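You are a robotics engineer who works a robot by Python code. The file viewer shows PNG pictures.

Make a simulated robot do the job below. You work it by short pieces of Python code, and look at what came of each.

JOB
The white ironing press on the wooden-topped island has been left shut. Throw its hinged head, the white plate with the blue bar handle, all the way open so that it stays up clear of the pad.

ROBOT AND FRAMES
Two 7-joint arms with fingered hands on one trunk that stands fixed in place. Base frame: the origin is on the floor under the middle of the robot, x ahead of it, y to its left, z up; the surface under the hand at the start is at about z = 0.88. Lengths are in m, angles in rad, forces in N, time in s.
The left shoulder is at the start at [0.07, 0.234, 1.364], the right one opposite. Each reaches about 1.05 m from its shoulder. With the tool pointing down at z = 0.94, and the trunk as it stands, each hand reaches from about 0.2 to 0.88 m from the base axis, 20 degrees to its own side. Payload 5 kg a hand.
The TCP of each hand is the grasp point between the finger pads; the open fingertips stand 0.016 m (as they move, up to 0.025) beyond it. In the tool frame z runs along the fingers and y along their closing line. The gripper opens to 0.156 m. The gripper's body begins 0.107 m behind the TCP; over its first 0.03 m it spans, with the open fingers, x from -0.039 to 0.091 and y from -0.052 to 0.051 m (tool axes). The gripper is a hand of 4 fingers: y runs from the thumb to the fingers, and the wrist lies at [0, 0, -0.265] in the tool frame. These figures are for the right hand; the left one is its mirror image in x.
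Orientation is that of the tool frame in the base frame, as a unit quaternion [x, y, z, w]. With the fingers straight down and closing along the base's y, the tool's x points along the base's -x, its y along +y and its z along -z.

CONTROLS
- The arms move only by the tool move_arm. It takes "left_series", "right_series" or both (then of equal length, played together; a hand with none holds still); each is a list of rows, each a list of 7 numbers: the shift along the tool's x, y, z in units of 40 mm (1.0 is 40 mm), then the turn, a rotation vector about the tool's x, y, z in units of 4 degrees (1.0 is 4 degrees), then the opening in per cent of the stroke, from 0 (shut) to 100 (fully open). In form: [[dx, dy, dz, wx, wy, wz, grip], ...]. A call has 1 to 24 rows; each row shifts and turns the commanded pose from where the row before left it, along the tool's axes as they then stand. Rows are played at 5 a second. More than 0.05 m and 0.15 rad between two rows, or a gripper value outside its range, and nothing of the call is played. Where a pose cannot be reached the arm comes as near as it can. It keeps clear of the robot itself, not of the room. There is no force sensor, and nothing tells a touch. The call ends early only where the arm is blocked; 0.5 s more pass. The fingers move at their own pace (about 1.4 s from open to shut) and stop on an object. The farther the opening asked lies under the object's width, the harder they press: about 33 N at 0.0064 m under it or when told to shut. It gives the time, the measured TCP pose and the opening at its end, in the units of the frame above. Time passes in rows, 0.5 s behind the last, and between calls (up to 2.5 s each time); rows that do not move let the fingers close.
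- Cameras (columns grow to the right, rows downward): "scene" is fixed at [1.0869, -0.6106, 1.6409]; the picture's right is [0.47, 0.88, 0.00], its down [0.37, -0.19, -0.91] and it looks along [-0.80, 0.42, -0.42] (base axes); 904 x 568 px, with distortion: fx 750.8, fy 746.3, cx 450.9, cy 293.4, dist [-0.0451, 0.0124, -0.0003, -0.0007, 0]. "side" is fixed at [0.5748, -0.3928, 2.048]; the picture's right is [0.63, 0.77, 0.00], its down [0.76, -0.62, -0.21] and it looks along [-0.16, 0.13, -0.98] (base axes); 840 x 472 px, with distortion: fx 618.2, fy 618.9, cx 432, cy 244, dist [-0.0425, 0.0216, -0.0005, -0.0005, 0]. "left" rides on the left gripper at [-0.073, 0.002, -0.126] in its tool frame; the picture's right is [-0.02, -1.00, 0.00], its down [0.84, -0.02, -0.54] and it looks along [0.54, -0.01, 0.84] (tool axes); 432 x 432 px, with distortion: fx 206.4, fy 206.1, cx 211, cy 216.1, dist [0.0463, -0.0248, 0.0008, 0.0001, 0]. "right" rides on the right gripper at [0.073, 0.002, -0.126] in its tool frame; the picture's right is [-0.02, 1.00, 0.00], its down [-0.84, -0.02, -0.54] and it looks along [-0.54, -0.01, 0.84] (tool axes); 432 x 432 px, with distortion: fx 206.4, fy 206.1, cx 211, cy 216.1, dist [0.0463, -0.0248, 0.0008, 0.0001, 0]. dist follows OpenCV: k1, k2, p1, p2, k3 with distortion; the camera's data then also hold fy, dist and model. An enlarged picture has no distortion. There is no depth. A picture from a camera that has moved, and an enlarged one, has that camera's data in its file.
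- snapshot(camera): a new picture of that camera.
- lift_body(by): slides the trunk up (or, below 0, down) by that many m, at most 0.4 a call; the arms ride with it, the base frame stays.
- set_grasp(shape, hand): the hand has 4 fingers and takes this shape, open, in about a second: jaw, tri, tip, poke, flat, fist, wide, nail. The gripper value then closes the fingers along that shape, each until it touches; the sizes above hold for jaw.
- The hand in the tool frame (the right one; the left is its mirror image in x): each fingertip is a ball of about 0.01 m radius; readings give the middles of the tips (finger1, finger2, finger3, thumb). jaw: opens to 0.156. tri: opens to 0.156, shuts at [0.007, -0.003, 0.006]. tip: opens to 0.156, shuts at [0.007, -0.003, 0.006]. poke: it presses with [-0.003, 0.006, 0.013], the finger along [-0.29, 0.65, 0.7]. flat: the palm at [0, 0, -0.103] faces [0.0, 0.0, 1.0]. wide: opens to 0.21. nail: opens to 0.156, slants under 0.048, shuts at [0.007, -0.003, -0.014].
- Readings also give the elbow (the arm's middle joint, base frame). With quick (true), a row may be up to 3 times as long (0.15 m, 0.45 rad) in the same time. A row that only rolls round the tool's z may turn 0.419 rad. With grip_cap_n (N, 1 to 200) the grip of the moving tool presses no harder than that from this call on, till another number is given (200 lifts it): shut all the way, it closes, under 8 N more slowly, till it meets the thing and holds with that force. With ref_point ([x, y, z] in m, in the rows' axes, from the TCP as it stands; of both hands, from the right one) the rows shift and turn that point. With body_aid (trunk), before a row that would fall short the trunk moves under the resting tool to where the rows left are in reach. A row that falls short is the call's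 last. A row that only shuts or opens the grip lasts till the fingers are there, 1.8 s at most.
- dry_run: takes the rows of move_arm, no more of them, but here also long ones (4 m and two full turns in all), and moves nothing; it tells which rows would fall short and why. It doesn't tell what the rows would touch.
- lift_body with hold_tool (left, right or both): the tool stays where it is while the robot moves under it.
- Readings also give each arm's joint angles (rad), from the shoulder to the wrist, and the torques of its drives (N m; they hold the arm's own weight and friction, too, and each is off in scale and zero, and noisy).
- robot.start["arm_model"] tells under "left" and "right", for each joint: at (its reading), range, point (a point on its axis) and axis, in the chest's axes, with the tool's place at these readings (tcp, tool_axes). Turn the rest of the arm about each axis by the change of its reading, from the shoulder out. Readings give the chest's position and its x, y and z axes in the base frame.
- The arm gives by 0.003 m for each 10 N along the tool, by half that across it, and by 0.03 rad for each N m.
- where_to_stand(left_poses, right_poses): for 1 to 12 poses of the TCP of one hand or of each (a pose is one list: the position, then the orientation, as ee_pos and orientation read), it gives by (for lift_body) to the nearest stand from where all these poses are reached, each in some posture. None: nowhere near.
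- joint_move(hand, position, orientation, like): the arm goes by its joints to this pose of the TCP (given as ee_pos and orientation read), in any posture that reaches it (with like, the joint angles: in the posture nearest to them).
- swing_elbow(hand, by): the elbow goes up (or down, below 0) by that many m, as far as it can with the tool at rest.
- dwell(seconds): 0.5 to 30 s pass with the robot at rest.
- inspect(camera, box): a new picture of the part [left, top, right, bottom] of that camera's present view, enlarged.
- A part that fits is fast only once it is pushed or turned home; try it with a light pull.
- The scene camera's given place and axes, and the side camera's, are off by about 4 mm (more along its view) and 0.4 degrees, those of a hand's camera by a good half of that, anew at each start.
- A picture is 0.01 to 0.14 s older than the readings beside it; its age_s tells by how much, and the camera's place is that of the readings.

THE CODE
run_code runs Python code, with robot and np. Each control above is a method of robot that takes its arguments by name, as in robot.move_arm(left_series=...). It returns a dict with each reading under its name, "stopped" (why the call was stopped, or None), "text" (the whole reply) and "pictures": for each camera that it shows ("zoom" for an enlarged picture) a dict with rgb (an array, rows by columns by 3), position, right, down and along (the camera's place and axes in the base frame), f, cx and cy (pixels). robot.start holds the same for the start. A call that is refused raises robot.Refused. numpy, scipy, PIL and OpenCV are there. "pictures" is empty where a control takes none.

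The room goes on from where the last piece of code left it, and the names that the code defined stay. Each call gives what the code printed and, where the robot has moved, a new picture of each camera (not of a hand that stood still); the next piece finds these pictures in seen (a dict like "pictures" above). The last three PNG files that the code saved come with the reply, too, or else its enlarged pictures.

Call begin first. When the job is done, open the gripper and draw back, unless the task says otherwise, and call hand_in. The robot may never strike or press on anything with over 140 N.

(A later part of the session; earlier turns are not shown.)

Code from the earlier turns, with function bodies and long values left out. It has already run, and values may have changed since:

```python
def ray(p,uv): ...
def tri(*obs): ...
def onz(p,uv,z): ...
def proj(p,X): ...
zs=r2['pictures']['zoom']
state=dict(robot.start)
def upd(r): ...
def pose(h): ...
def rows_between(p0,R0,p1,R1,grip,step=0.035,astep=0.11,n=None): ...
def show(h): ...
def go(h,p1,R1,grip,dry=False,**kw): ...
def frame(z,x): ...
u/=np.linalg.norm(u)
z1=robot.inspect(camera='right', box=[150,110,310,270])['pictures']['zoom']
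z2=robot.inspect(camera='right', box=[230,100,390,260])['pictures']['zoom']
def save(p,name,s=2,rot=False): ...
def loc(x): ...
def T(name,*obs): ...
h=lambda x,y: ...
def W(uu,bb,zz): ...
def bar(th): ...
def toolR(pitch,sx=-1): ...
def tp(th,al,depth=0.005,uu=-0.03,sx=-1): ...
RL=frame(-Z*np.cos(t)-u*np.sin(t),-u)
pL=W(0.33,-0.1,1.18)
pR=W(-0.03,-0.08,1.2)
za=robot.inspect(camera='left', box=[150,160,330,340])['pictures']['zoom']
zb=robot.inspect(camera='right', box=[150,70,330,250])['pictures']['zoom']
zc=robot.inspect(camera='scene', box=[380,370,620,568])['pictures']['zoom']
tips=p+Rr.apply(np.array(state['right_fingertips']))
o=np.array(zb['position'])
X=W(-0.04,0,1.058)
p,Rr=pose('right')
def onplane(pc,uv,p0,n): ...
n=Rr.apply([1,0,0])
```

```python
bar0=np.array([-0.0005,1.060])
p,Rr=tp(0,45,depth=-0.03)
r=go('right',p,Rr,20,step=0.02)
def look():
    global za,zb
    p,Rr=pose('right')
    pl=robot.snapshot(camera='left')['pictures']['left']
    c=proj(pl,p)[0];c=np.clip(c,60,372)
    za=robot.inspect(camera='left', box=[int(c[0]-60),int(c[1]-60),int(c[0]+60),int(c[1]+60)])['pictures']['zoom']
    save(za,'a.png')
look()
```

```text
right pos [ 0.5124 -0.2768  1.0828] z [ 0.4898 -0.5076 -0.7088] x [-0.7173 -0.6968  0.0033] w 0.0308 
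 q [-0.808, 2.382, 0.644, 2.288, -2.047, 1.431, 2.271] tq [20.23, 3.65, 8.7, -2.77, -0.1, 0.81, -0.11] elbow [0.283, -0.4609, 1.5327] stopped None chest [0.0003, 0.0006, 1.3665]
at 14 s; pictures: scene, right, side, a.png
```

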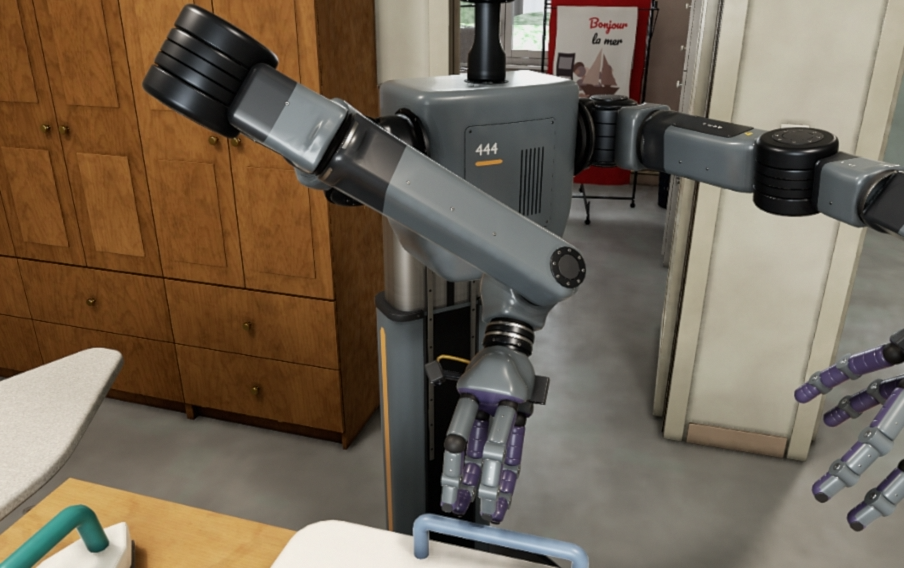

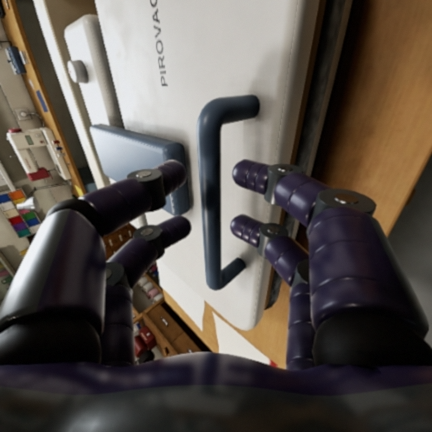

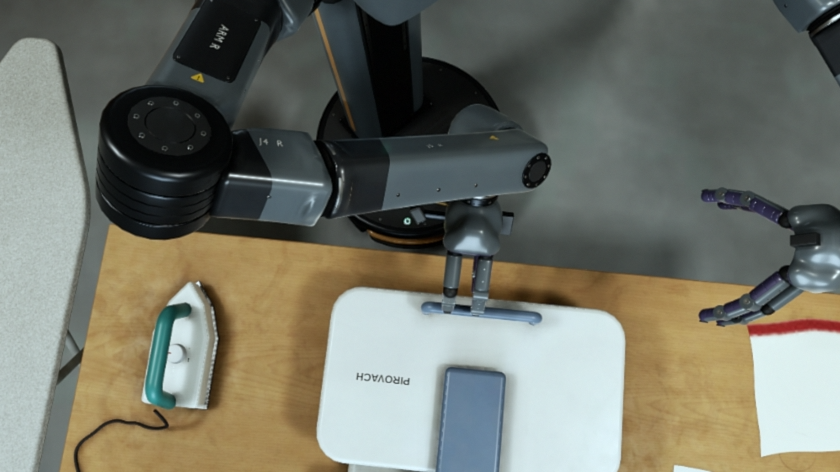

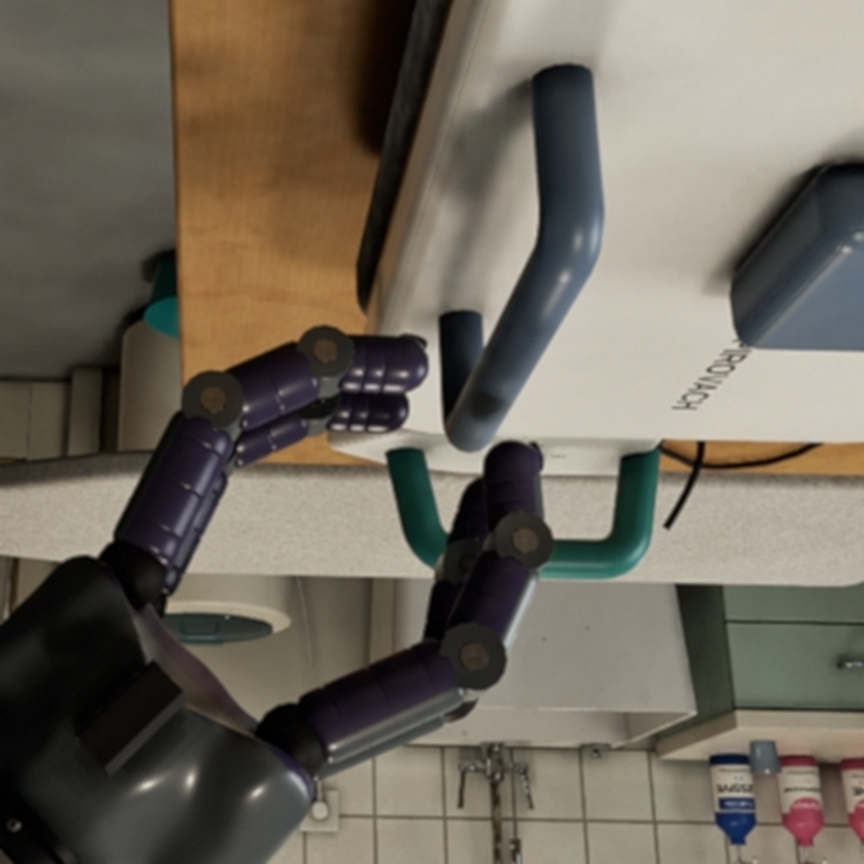

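```python
cmd={'right':pose('right'),'left':pose('left')}
def path(h,poses,grip,dry=False,step=0.02,astep=0.07,**kw):
    p0,R0=cmd[h];rows=[]
    for p1,R1 in poses:
        rows+=rows_between(p0,R0,np.array(p1),R1,grip,step=step,astep=astep);p0,R0=np.array(p1),R1
    if dry:
        r=robot.dry_run(**{h+'_series':rows});print(len(rows),r['text']);return r
    assert len(rows)<=24,len(rows)
    r=upd(robot.move_arm(**{h+'_series':rows},**kw))
    cmd[h]=(p0,R0)
    show(h);p,Rr=pose(h)
    print(' loc',loc(p),'err(tool)',R0.inv().apply(p-p0),'rot err deg',np.degrees((R0.inv()*Rr).as_rotvec()))
    if r['stopped']: print(r['text'])
    return r
r=path('right',[tp(0,45,depth=0.016)],20,step=0.01)
r=path('right',[cmd['right']],0)
print(state['right_fingertips'])
look()
```

```text
right pos [ 0.5351 -0.3011  1.0477] z [ 0.4999 -0.5088 -0.7009] x [-0.7122 -0.7019  0.0015] w 0.0308 
 q [-0.871, 2.384, 0.588, 2.224, -2.143, 1.365, 2.274] tq [21.31, 4.55, 8.94, -2.36, -0.22, 0.87, -0.01] elbow [0.2931, -0.4624, 1.5172] stopped None chest [-0.0002, 0.0007, 1.3666]
 loc [-0.0312  0.0125  1.0477] err(tool) [ 0.0012 -0.0005  0.0019] rot err deg [ 0.4994  0.0133 -0.1098]
right pos [ 0.5352 -0.3007  1.0479] z [ 0.5015 -0.5059 -0.7018] x [-0.7103 -0.7039 -0.0002] w 0.0002 
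 q [-0.869, 2.382, 0.586, 2.222, -2.143, 1.363, 2.272] tq [20.38, 4.47, 8.89, -0.74, 0.45, 0.43, 0.03] elbow [0.2931, -0.4624, 1.5172] stopped None chest [0.0002, 0.0004, 1.3666]
 loc [-0.0309  0.0123  1.0479] err(tool) [ 0.0009 -0.0005  0.0016] rot err deg [ 0.4248 -0.1654 -0.1506]
[[0.0223, 0.0063, 0.0053], [-0.0213, 0.0071, 0.0051], [-0.0222, -0.007, 0.0055], [0.0224, -0.0073, 0.0055]]
at 17 s; pictures: scene, right, side, a.png
```

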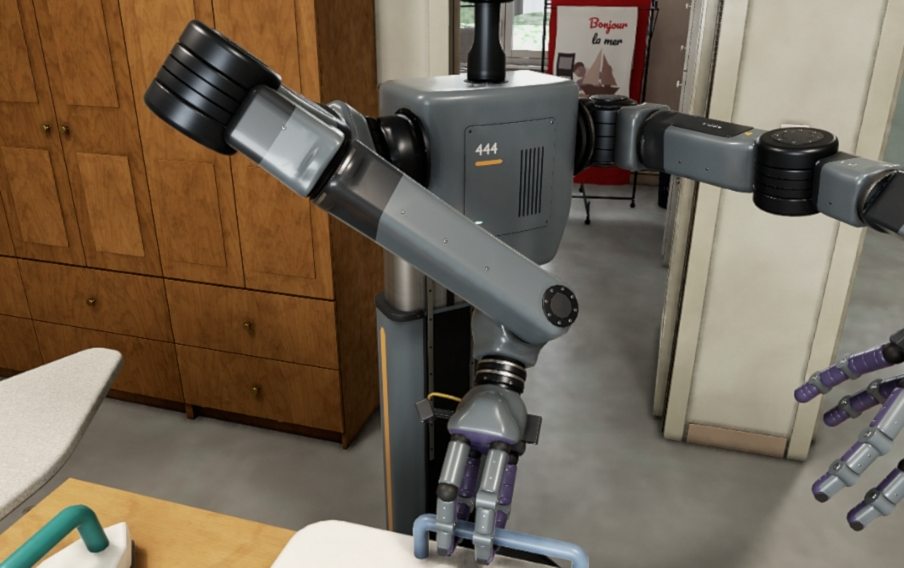

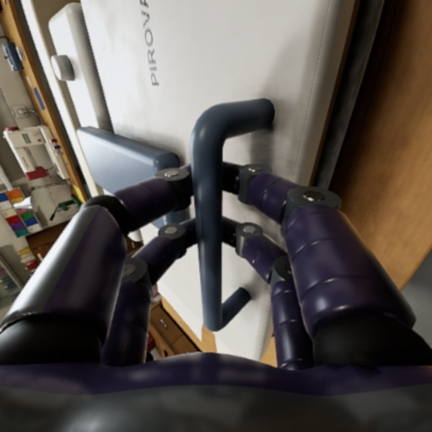

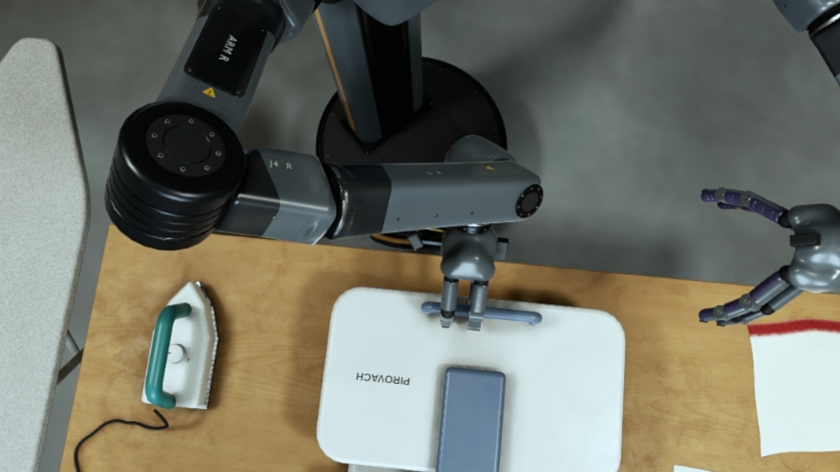

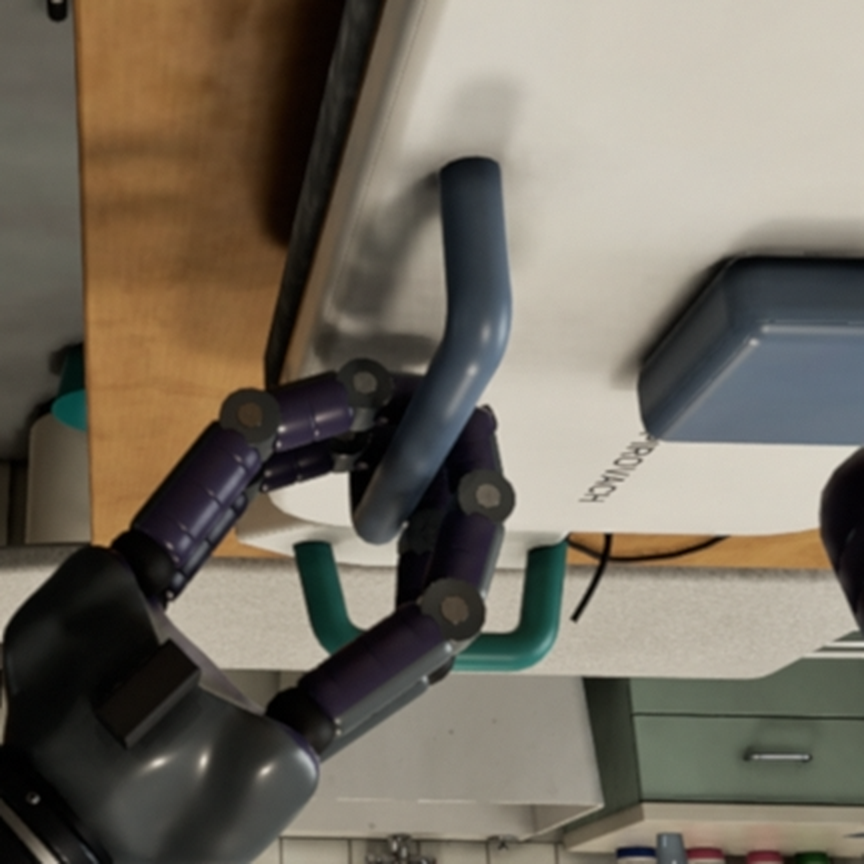

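```python
def tp2(th,al,by=0.004,bz=-0.018,uu=-0.03):
    q=bar(th);Rr=toolR(th+al)
    return W(uu,q[0],q[1])-Rr.apply([0,by,bz]),Rr
r=path('right',[tp2(t,45-t) for t in (1,2,3,4,5,6,7,8)],0)
print(state['right_fingertips'])
look()
```

```text
right pos [ 0.5428 -0.3087  1.0943] z [ 0.4986 -0.5059 -0.7039] x [-0.7123 -0.7018 -0.0002] w 0.0002 
 q [-0.737, 2.313, 0.574, 2.241, -2.073, 1.372, 2.152] tq [23.29, 6.06, 11.13, -5.65, -1.34, 1.84, -0.09] elbow [0.2575, -0.4807, 1.5327] stopped None chest [0.0001, 0.0006, 1.3665]
 loc [-0.0311  0.0233  1.0943] err(tool) [0.0011 0.0018 0.0001] rot err deg [ 0.2627 -0.0503 -0.0365]
[[0.0223, 0.0063, 0.0053], [-0.0213, 0.0071, 0.0051], [-0.0221, -0.0064, 0.0048], [0.0221, -0.0045, 0.0045]]
at 19 s; pictures: scene, right, side, a.png
```

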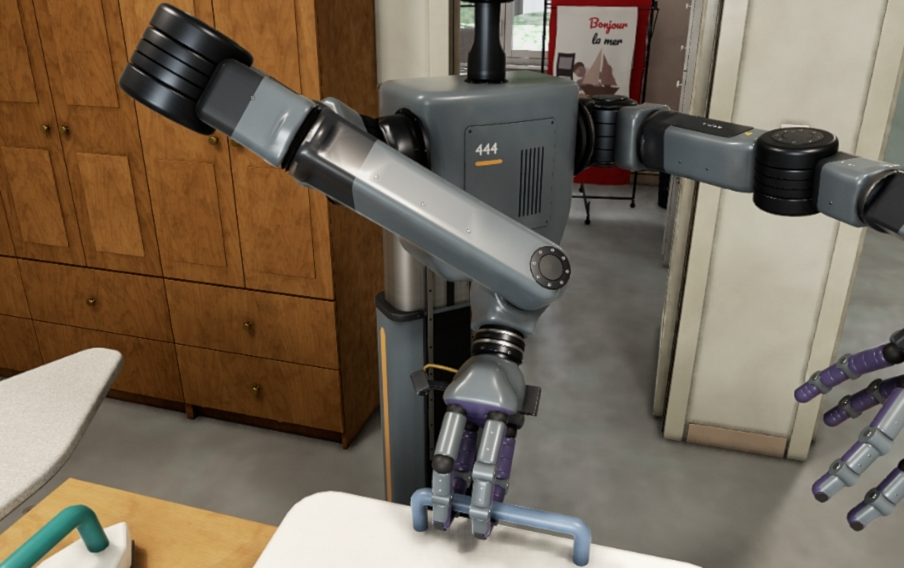

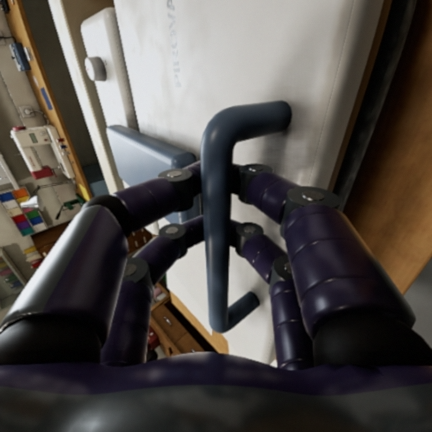

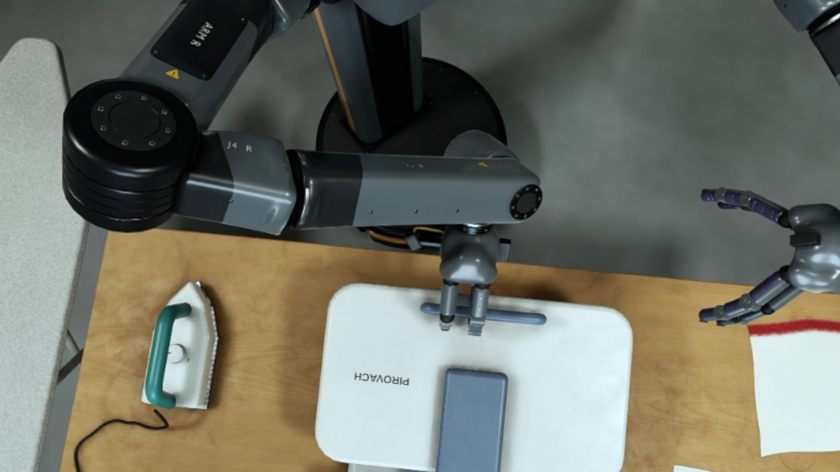

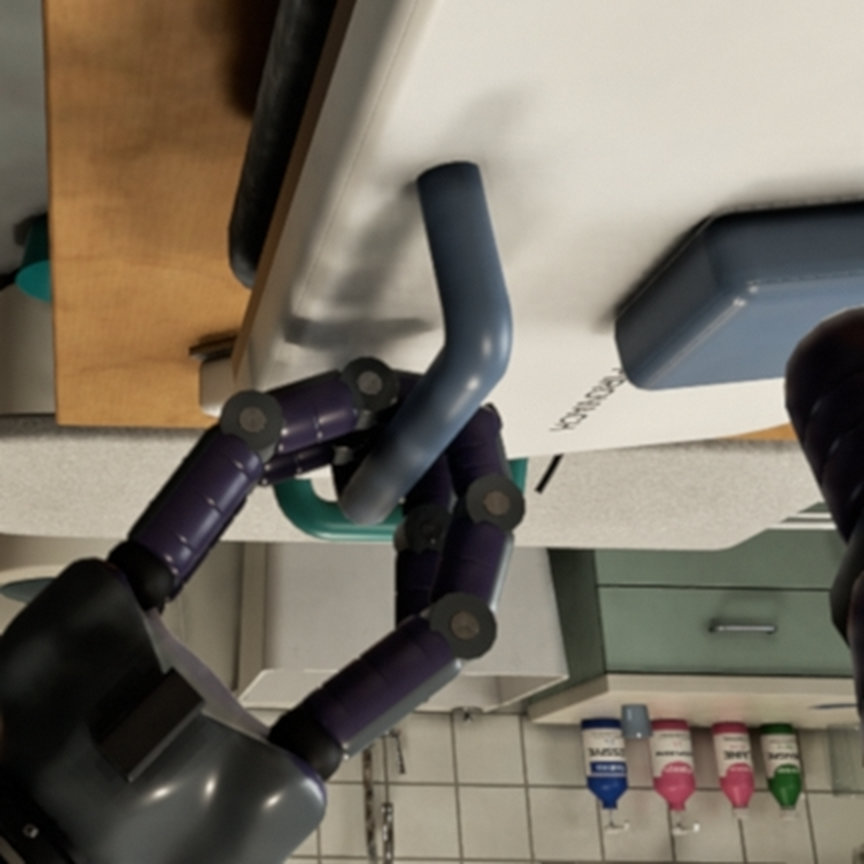

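```python
r=path('right',[tp2(t,37-(t-8)*7/17) for t in np.linspace(8,25,13)[1:]],0)
print(state['right_fingertips'])
look()
```

```text
right pos [ 0.5693 -0.3356  1.1804] z [ 0.4085 -0.4128 -0.8141] x [-0.7111 -0.7031 -0.0002] w 0.0002 
 q [-0.503, 2.107, 0.565, 2.115, -1.803, 1.374, 1.703] tq [23.19, 10.23, 13.85, -8.15, -1.35, 0.58, -0.04] elbow [0.1892, -0.5272, 1.5219] stopped None chest [0.0002, 0.0001, 1.3637]
 loc [-0.031   0.0611  1.1804] err(tool) [0.001  0.0031 0.001 ] rot err deg [ 0.504  -0.106  -0.1278]
[[0.0223, 0.0063, 0.0053], [-0.0213, 0.0071, 0.0051], [-0.0221, -0.0064, 0.0048], [0.0221, -0.0045, 0.0045]]
at 21 s; pictures: scene, right, side, a.png
```

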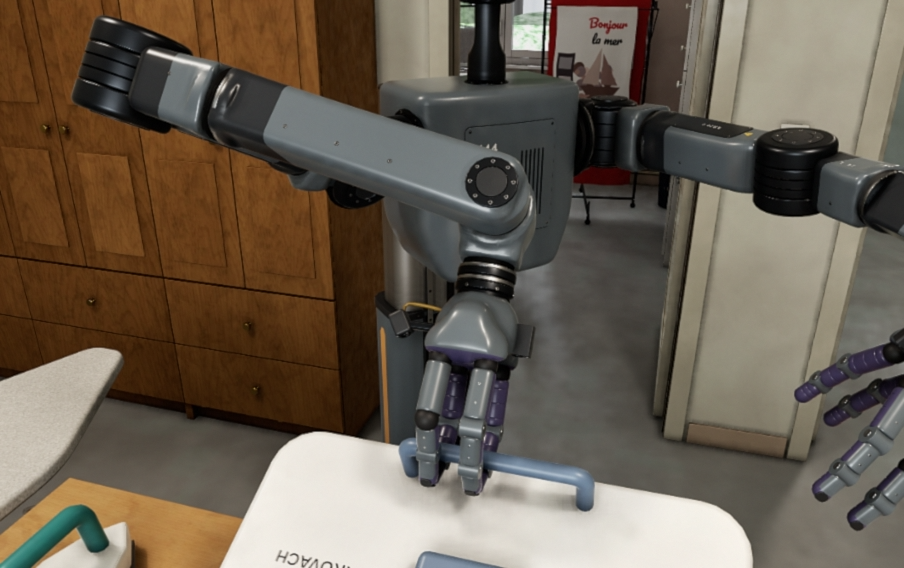

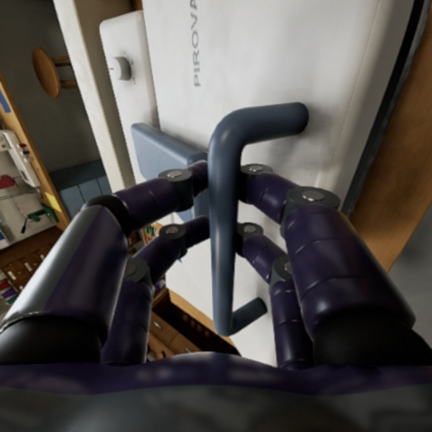

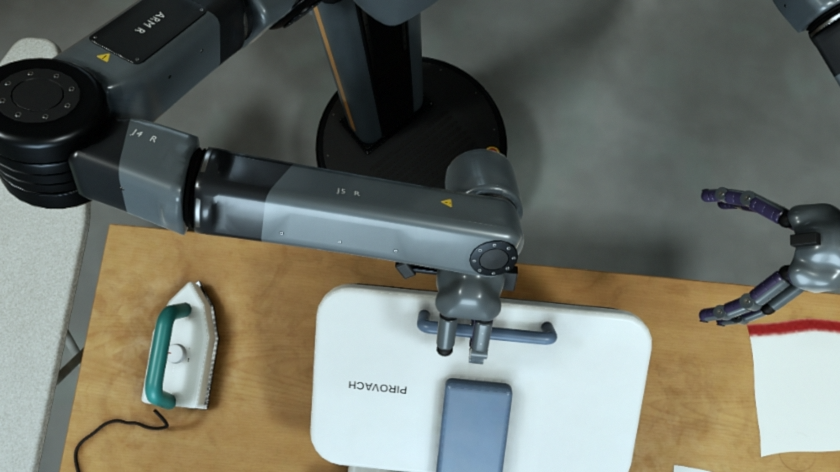

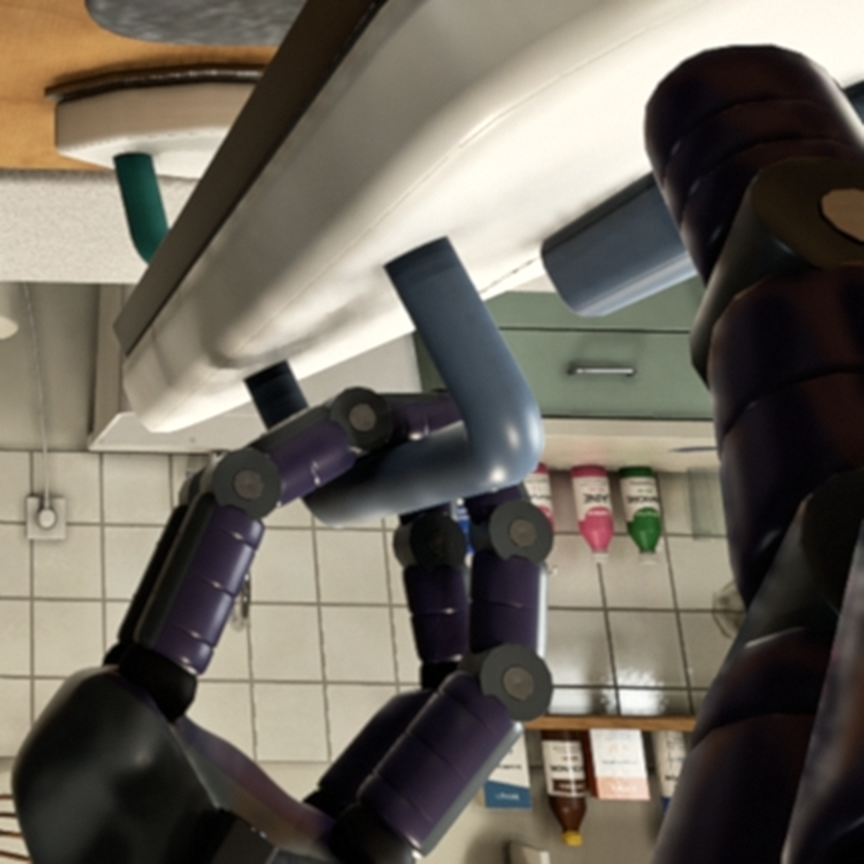

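```python
zs2=robot.inspect(camera='side', box=[300,250,660,472])['pictures']['zoom']
zc2=robot.inspect(camera='scene', box=[250,400,650,568])['pictures']['zoom']
zb2=robot.inspect(camera='right', box=[100,90,360,350])['pictures']['zoom']
save(zs2,'a.png',1);save(zc2,'b.png',1);save(zb2,'c.png',2)
q=bar(25)
for nm,zz,s in(('za',za,2),('zs',zs2,1),('zc',zc2,1),('zb',zb2,2)):
    print(nm,proj(zz,[W(-0.087,*q),W(0.088,*q)])*s)
```

```text
za [[355.7259 500.301 ]
 [550.376  445.3054]]
zs [[295.3929 172.4698]
 [565.4505 201.513 ]]
zc [[346.0631 228.993 ]
 [741.5028 306.1012]]
zb [[368.353  112.4208]
 [382.224  786.7949]]
at 21 s; pictures: a.png, b.png, c.png
```

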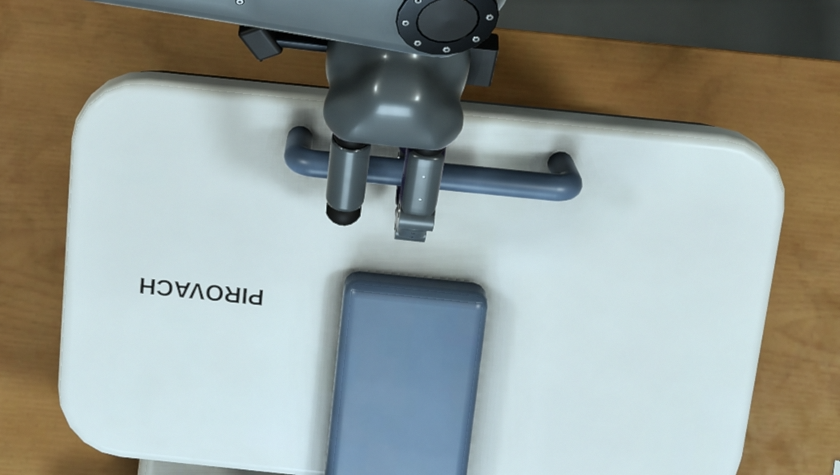

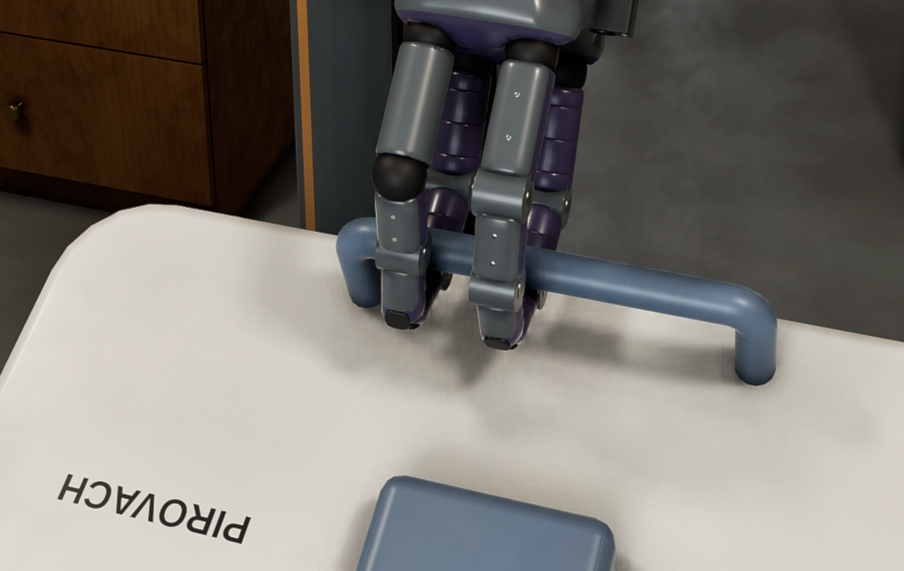

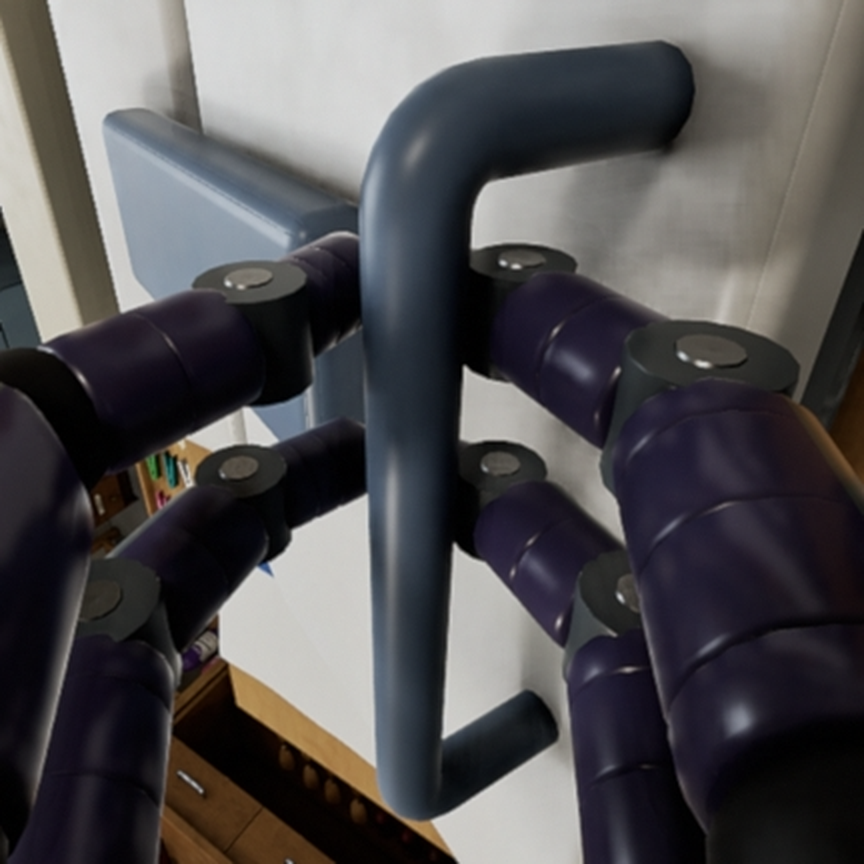

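```python
c1=T('c1',(za,h(333,498)),(zb2,h(425,140)),(zs2,(299,162)),(zc2,(355,238)))
c2=T('c2',(za,h(505,447)),(zb2,h(412,790)),(zs2,(568,187)),(zc2,(755,305)))
p,Rr=pose('right');print('in tool',Rr.inv().apply(c1-p),Rr.inv().apply(c2-p), 'pred',bar(25))
from scipy.optimize import least_squares
# side-camera and scene tracks of head points: (u,b,z) shut are fitted too
def rot(P,th,hb_,hz_):
    t=np.radians(th);d=np.array([P[1]-hb_,P[2]-hz_])
    return W(P[0],hb_+d[0]*np.cos(t)+d[1]*np.sin(t), hz_-d[0]*np.sin(t)+d[1]*np.cos(t))
def onu(pc,uv,uu): return loc(onplane(pc,uv,W(uu,0,0),u))
print('P shut',loc(onz(zs,(265,277),1.013)),'H shut',loc(onz(zs,(163,268),1.013)))
T('P',(zs2,(257,297)),(zc2,(238,529)))
T('H',(zs2,(147,287)),(zc2,(72,490)))
T('foot1',(za,h(268,372)),(zb2,h(660,92)),(zs2,(300,139)),(zc2,(366,294)))
T('foot2',(za,h(418,254)),(zb2,h(535,718)),(zs2,(560,165)),(zc2,(755,369)))
print('rear near top', onu(zb2,h(108,122),-0.046))
```

```text
c1 [ 0.5182 -0.3602  1.1917] loc [-0.0847  0.0428  1.1917] [0.0038, 0.0014, 0.0009, 0.0043]
c2 [ 0.641  -0.2362  1.1928] loc [0.0898 0.0405 1.1928] [0.0043, 0.0028, 0.0007, 0.0035]
in tool [ 0.0536  0.0085 -0.0199] [-0.1209  0.0093 -0.0219] pred [0.0495 1.1955]
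P shut [-0.1058  0.1196  1.013 ] H shut [-0.1851  0.1213  1.013 ]
P [ 0.5655 -0.4402  1.0932] loc [-0.1071  0.133   1.0932] [0.0002, 0.0002]
H [ 0.5104 -0.4966  1.0932] loc [-0.1859  0.1346  1.0932] [0.0004, 0.0004]
foot1 [ 0.5032 -0.3482  1.1473] loc [-0.087   0.0237  1.1473] [0.0047, 0.002, 0.0006, 0.0054]
foot2 [ 0.6306 -0.2222  1.1475] loc [0.0922 0.0232 1.1475] [0.0033, 0.0015, 0.0014, 0.0041]
rear near top [-0.046   0.2893  1.0715]
at 21 s; pictures: none, as the robot has not moved
```

```python
hb,hz=0.312,1.027
print(bar(25.6))
def step(th,al,by=0.009,bz=-0.021,grip=0):
    p1,R1=tp2(th,al,by,bz)
    p0,R0=cmd['right']
    rows=rows_between(p0,R0,p1,R1,grip,step=0.007,astep=0.03)
    r=upd(robot.move_arm(right_series=rows));cmd['right']=(p1,R1)
    p,Rr=pose('right');e=R1.inv().apply(p-p1)
    print(th,round(al,1),'e',e*1000,'r',np.degrees((R1.inv()*Rr).as_rotvec()).round(2),'w',state['right_gripper_width'],'tq',state['right_joint torques'],r['stopped'])
    return np.linalg.norm(e)<0.006 and state['right_gripper_width']<0.004 and not r['stopped']
for th in range(28,47,2):
    if not step(th,30-(th-26)*0.4): break
show('right');look()
```

```text
[0.0444 1.1918]
28 29.2 e [0.955  2.2549 0.1774] r [ 0.16 -0.24 -0.15] w 0.0002 tq [21.67, 11.83, 14.42, -9.02, -1.46, 0.53, -0.06] None
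30 28.4 e [1.4846 4.4387 0.3905] r [ 0.51 -0.37 -0.29] w 0.0002 tq [22.15, 11.73, 13.89, -9.29, -1.49, 0.35, -0.09] None
32 27.6 e [1.5708 4.0044 0.1165] r [ 0.43 -0.37 -0.27] w 0.0002 tq [22.07, 12.42, 14.35, -9.33, -1.57, 0.22, -0.13] None
34 26.8 e [ 1.0261  4.1904 -1.0069] r [ 0.51 -0.16 -0.19] w 0.0002 tq [22.88, 12.76, 14.09, -8.92, -1.52, 0.02, -0.01] None
36 26.0 e [-0.1701  3.29   -1.1108] r [ 0.08 -0.25 -0.41] w 0.0002 tq [23.11, 11.6, 14.69, -9.41, -1.38, -0.16, -0.1] None
38 25.2 e [ 1.0499  4.2702 -1.2472] r [ 0.57 -0.37 -0.29] w 0.0002 tq [22.51, 12.53, 14.03, -9.54, -1.45, -0.45, -0.1] None
40 24.4 e [ 1.9762  4.2407 -1.1438] r [ 0.21 -0.23 -0.19] w 0.0002 tq [21.75, 12.74, 13.5, -10.11, -1.6, 0.11, -0.01] None
42 23.6 e [-0.0697  3.8504 -1.8337] r [ 0.35 -0.16 -0.23] w 0.0002 tq [22.14, 12.92, 13.61, -9.97, -1.36, -0.28, -0.08] None
44 22.8 e [ 0.4372  4.8823 -2.0244] r [ 0.43 -0.25 -0.34] w 0.0002 tq [23.24, 13.38, 14.42, -9.97, -1.22, -0.7, -0.04] None
46 22.0 e [ 0.4437  5.6385 -1.8273] r [ 0.42 -0.34 -0.24] w 0.0002 tq [22.17, 12.29, 13.49, -9.51, -1.31, -0.67, -0.07] None
right pos [ 0.6173 -0.3836  1.2582] z [ 0.2717 -0.2678 -0.9244] x [-0.7088 -0.7054 -0.004 ] w 0.0002 
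 q [-0.501, 2.077, 0.639, 1.756, -1.497, 1.442, 1.274] tq [22.17, 12.29, 13.49, -9.51, -1.31, -0.67, -0.07] elbow [0.1822, -0.5318, 1.5156] stopped None chest [0.0005, 0.0006, 1.3639]
at 29 s; pictures: scene, right, side, a.png
```

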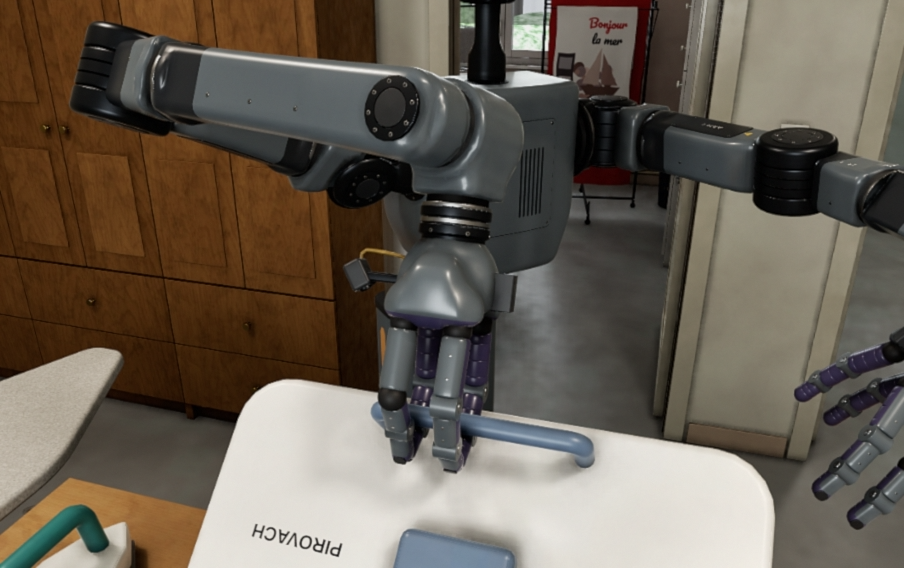

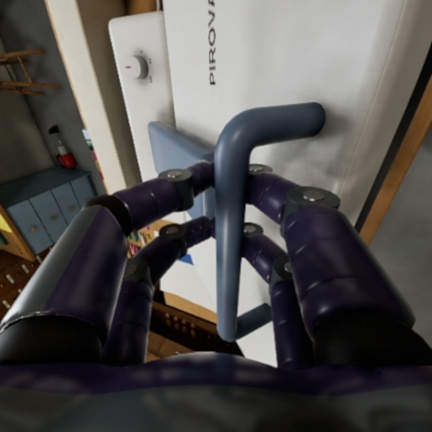

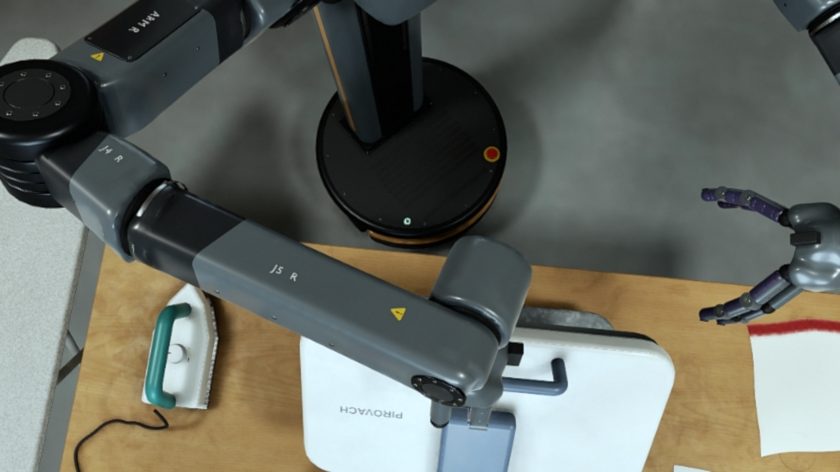

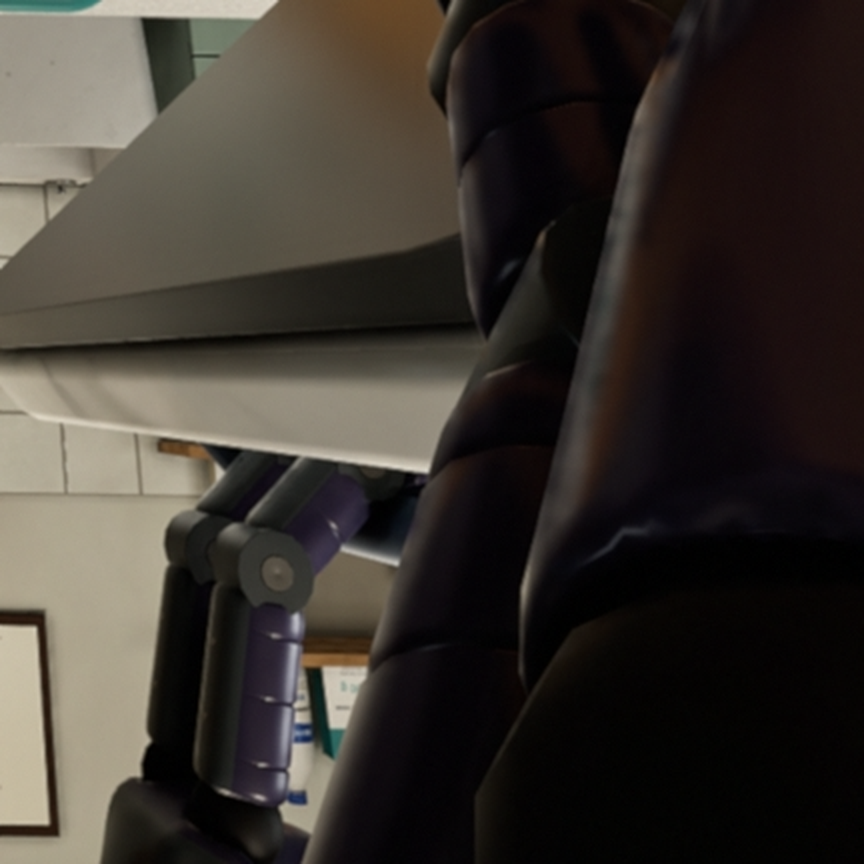

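```python
def al_(th): return max(12,22-(th-46)*0.4)
r=path('right',[tp2(t,al_(t),0.012,-0.024) for t in range(48,92,2)],0,dry=True)
for th in range(48,57,2):
    ok=step(th,al_(th),0.012,-0.024)
    p,Rr=pose('right')
    if np.linalg.norm(p-cmd['right'][0])>0.008 or state['right_gripper_width']>0.004 or state['stopped']: break
show('right')
```

```text
22 right hand would fall short: row 19, 20, 21, 22 (row 19: joint 1, 2 at its end (1 is at the shoulder); short by 0.012 m and 0.035 rad; no clear posture reaches the last pose from here; it does with the tool turned by [-0.367, -0.367, 0.0] rad about the base axes; with body_aid the robot looks for a place from which the rows are in reach)
right fingertips at the last pose, as now bent (base frame): [[0.752, -0.552, 1.311], [0.783, -0.521, 1.311], [0.791, -0.529, 1.309], [0.759, -0.559, 1.31]]
48 21.2 e [ 1.1794  4.4565 -2.0785] r [ 0.18 -0.17 -0.18] w 0.0002 tq [23.09, 12.8, 13.62, -9.1, -1.14, -0.84, -0.03] None
50 20.4 e [ 1.4615  4.5993 -2.2567] r [ 0.12 -0.22 -0.45] w 0.0002 tq [23.99, 12.82, 13.95, -9.26, -1.01, -0.81, 0.04] None
52 19.6 e [ 1.8851  4.8792 -2.6928] r [ 0.29 -0.11 -0.28] w 0.0002 tq [23.05, 13.43, 13.38, -9.51, -0.77, -0.89, 0.01] None
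54 18.8 e [-0.0434  3.0485 -3.3131] r [ 0.42 -0.29 -0.27] w 0.0002 tq [23.29, 12.99, 13.02, -9.3, -0.97, -1.0, 0.02] None
56 18.0 e [-0.4054  3.7022 -0.6819] r [ 0.61  0.05 -0.28] w 0.0002 tq [24.13, 13.01, 12.56, -9.24, -0.85, -1.0, -0.02] None
right pos [ 0.653  -0.4187  1.2844] z [ 0.1998 -0.2045 -0.9583] x [-0.71   -0.7042  0.0022] w 0.0002 
 q [-0.572, 2.143, 0.663, 1.504, -1.354, 1.473, 1.077] tq [24.13, 13.01, 12.56, -9.24, -0.85, -1.0, -0.02] elbow [0.2053, -0.5152, 1.5249] stopped None chest [0.0007, 0.0008, 1.3639]
at 33 s; pictures: scene, right, side
```

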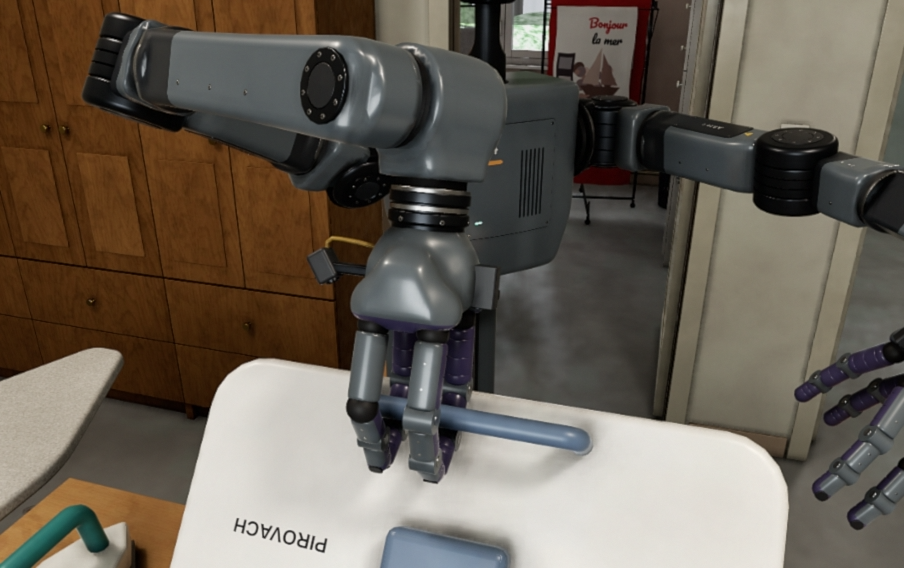

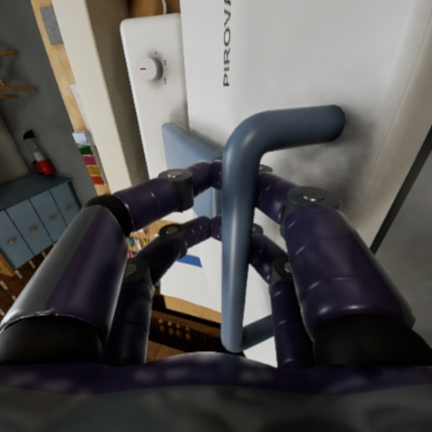

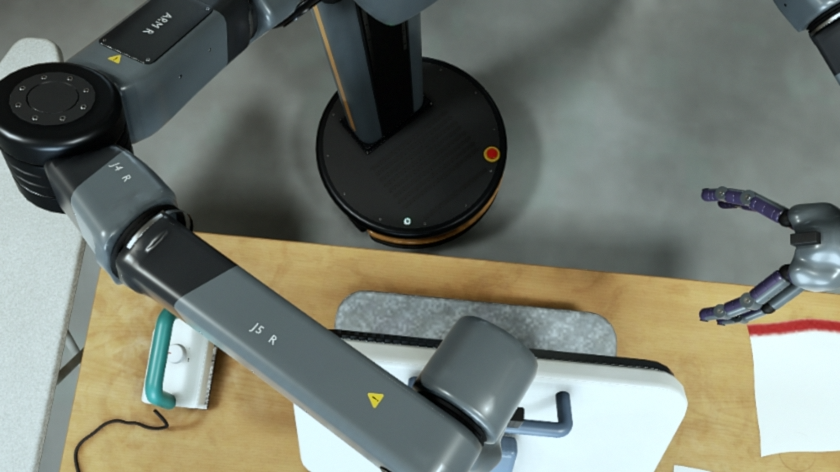

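```python
def zooms():
    global zs2,zc2,zb2
    zs2=robot.inspect(camera='side', box=[360,250,720,472])['pictures']['zoom']
    zc2=robot.inspect(camera='scene', box=[200,330,660,568])['pictures']['zoom']
    zb2=robot.inspect(camera='right', box=[90,0,450-18,360])['pictures']['zoom']
    save(zs2,'a.png',1);save(zc2,'b.png',1);save(zb2,'c.png',2)
zooms()
q=bar(56)
for nm,zz,s in(('zs',zs2,1),('zc',zc2,1),('zb',zb2,2)):
    print(nm,proj(zz,[W(-0.087,*q),W(0.088,*q)])*s)
```

```text
zs [[141.039  368.5346]
 [459.5817 403.869 ]]
zc [[291.4326 214.2391]
 [716.1013 293.6657]]
zb [[350.7137 312.2985]
 [342.8274 794.755 ]]
at 33 s; pictures: a.png, b.png, c.png
```

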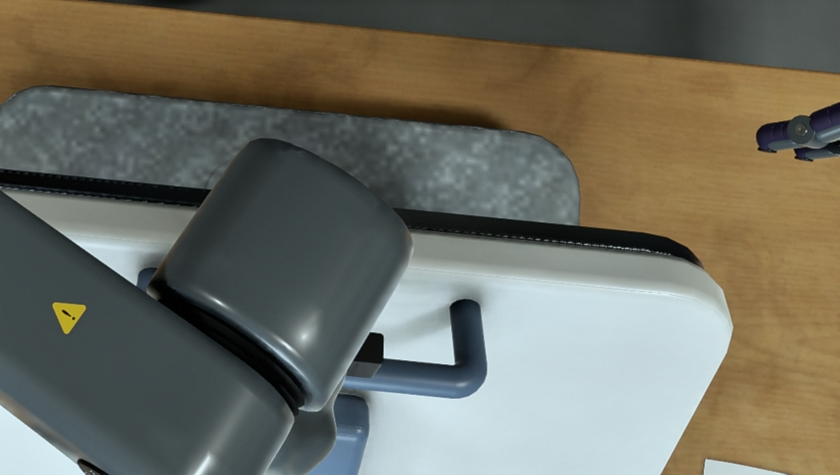

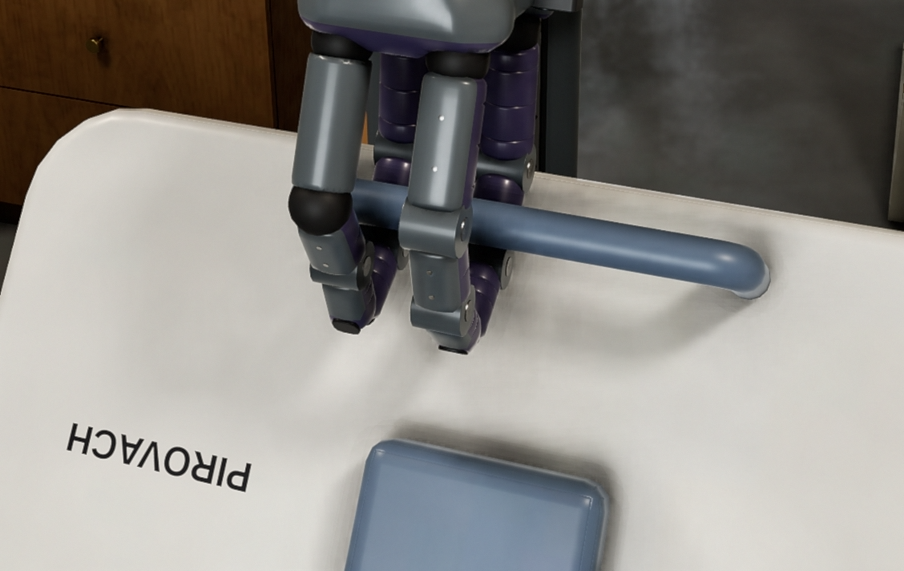

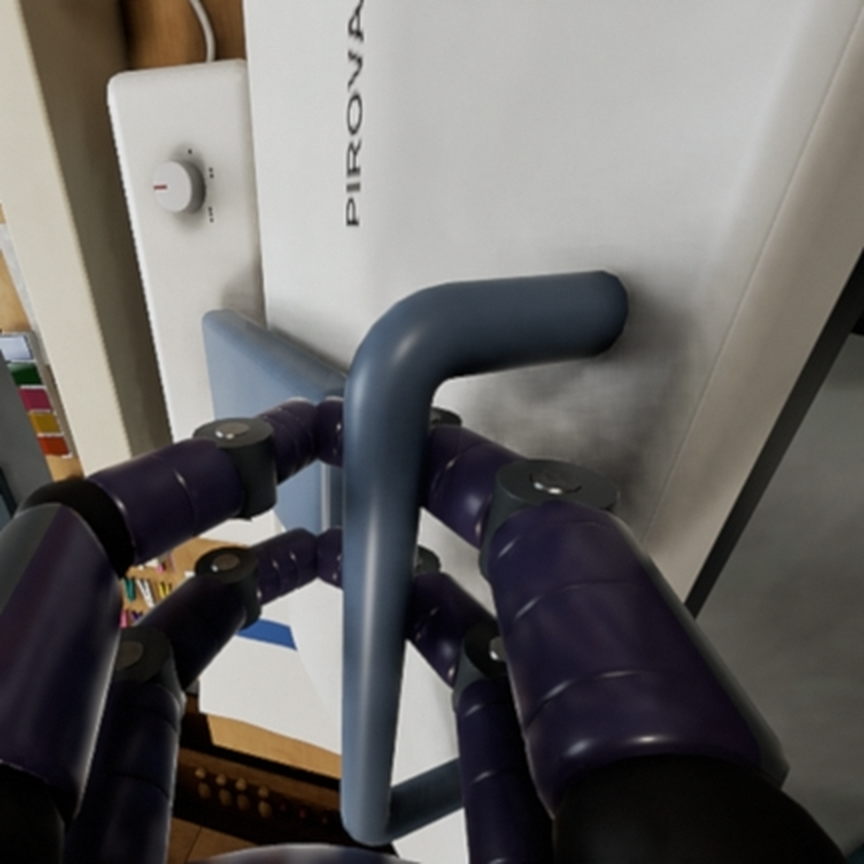

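```python
c2=T('c2',(zb2,h(367,820)),(zs2,(470,381)),(zc2,(742,268)))
f2=T('foot2',(zs2,(465,309)),(zc2,(748,279)))
print('c2 side+scene');T('c2',(zs2,(470,381)),(zc2,(742,268)))
P=T('P',(zb2,h(353,222)),(zc2,(238,477)))
print('P on u',onu(zc2,(238,477),-0.107),'H on u',onu(zc2,(81,440),-0.186))
p,Rr=pose('right');print('in tool',Rr.inv().apply(c2-p), 'pred',bar(56))
data={'bar':[(-0.0005,1.060),(0.0415,1.192),tuple(loc(c2)[1:])],'P':[(0.1205,1.013),(0.1335,1.093),tuple(loc(P)[1:])],'foot':[(0.001,1.013),(0.0235,1.1474),tuple(loc(f2)[1:])]}
def res(x):
    o=[]
    for k,v in data.items():
        for i in (1,2):
            o+=list(loc(rot([0,*v[0]],x[1+i],x[0],x[1]))[1:]-np.array(v[i]))
    return o
s=least_squares(res,[0.32,1.02,25,55]);print(s.x,np.array(s.fun))
```

```text
c2 [ 0.7224 -0.3134  1.3087] loc [0.0937 0.1526 1.3087] [0.0014, 0.0018, 0.0019]
foot2 [ 0.6956 -0.286   1.2774] loc [0.0939 0.1143 1.2774] [0.0004, 0.0004]
c2 side+scene
c2 [ 0.7216 -0.3125  1.3082] loc [0.0938 0.1514 1.3082] [0.0016, 0.0016]
P [ 0.6106 -0.4805  1.1855] loc [-0.1032  0.1933  1.1855] [0.0028, 0.0028]
P on u [-0.107   0.1924  1.1834] H on u [-0.186   0.1906  1.1807]
in tool [-0.1234  0.0178 -0.0309] pred [0.1646 1.3045]
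[ 0.3355  1.0245 23.258  51.1008] [-0.0007 -0.0022 -0.0004 -0.0004 -0.0001  0.0058 -0.0018 -0.0009  0.0001
 -0.0014  0.0022  0.0002]
at 33 s; pictures: none, as the robot has not moved
```

```python
hb,hz=0.334,1.024
print(bar(52),loc(tp2(52,22,0.014,-0.029)[0]),loc(cmd['right'][0]))
def al_(th): return max(12,22-(th-52)*0.5)
for th in range(54,67,2):
    ok=step(th,al_(th),0.015,-0.028)
    p,Rr=pose('right')
    if np.linalg.norm(p-cmd['right'][0])>0.0075 or state['right_gripper_width']>0.004 or state['stopped']: break
show('right');print(state['right_fingertips'])
```

```text
[0.1564 1.3098] [-0.03    0.1779  1.2857] [-0.03    0.1828  1.2848]
54 21.0 e [1.744  4.416  0.2794] r [ 0.54  0.24 -0.26] w 0.0002 tq [27.39, 13.36, 14.41, -8.57, -0.14, -0.5, -0.02] None
56 20.0 e [1.0134 3.2262 0.6432] r [ 0.48  0.08 -0.15] w 0.0002 tq [27.04, 14.12, 14.32, -9.26, 0.23, -0.59, -0.08] None
58 19.0 e [ 1.2122  3.0419 -0.7627] r [ 0.44 -0.1  -0.09] w 0.0002 tq [26.85, 13.95, 13.72, -9.32, 0.0, -0.76, -0.07] None
60 18.0 e [ 1.133   3.9311 -0.9214] r [ 0.6  -0.18 -0.03] w 0.0002 tq [26.94, 13.52, 12.74, -9.32, -0.06, -1.0, -0.07] None
62 17.0 e [-0.0315  2.1333 -0.5945] r [ 0.47 -0.16 -0.14] w 0.0002 tq [26.71, 12.94, 11.67, -8.95, -0.03, -0.94, 0.0] None
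64 16.0 e [-0.0154  6.1754 -1.3345] r [ 0.85 -0.17 -0.25] w 0.0002 tq [30.11, 12.39, 12.72, -11.19, -0.53, -2.08, 0.0] None
66 15.0 e [-0.5361 14.3761  1.5853] r [ 1.5   0.02 -0.84] w 0.0002 tq [37.08, 10.87, 13.9, -20.89, -3.42, -5.56, -0.11] None
right pos [ 0.6931 -0.4593  1.3151] z [ 0.1277 -0.1301 -0.9832] x [-0.7029 -0.7113  0.0028] w 0.0002 
 q [-0.703, 2.26, 0.691, 1.152, -1.187, 1.534, 0.834] tq [37.08, 10.87, 13.9, -20.89, -3.42, -5.56, -0.11] elbow [0.2434, -0.4902, 1.5317] stopped None chest [-0.004, 0.0025, 1.3654]
[[0.0219, 0.0087, 0.0048], [-0.0223, 0.0079, 0.0044], [-0.0224, -0.0044, 0.0035], [0.0221, -0.0022, 0.0042]]
at 39 s; pictures: scene, right, side
```

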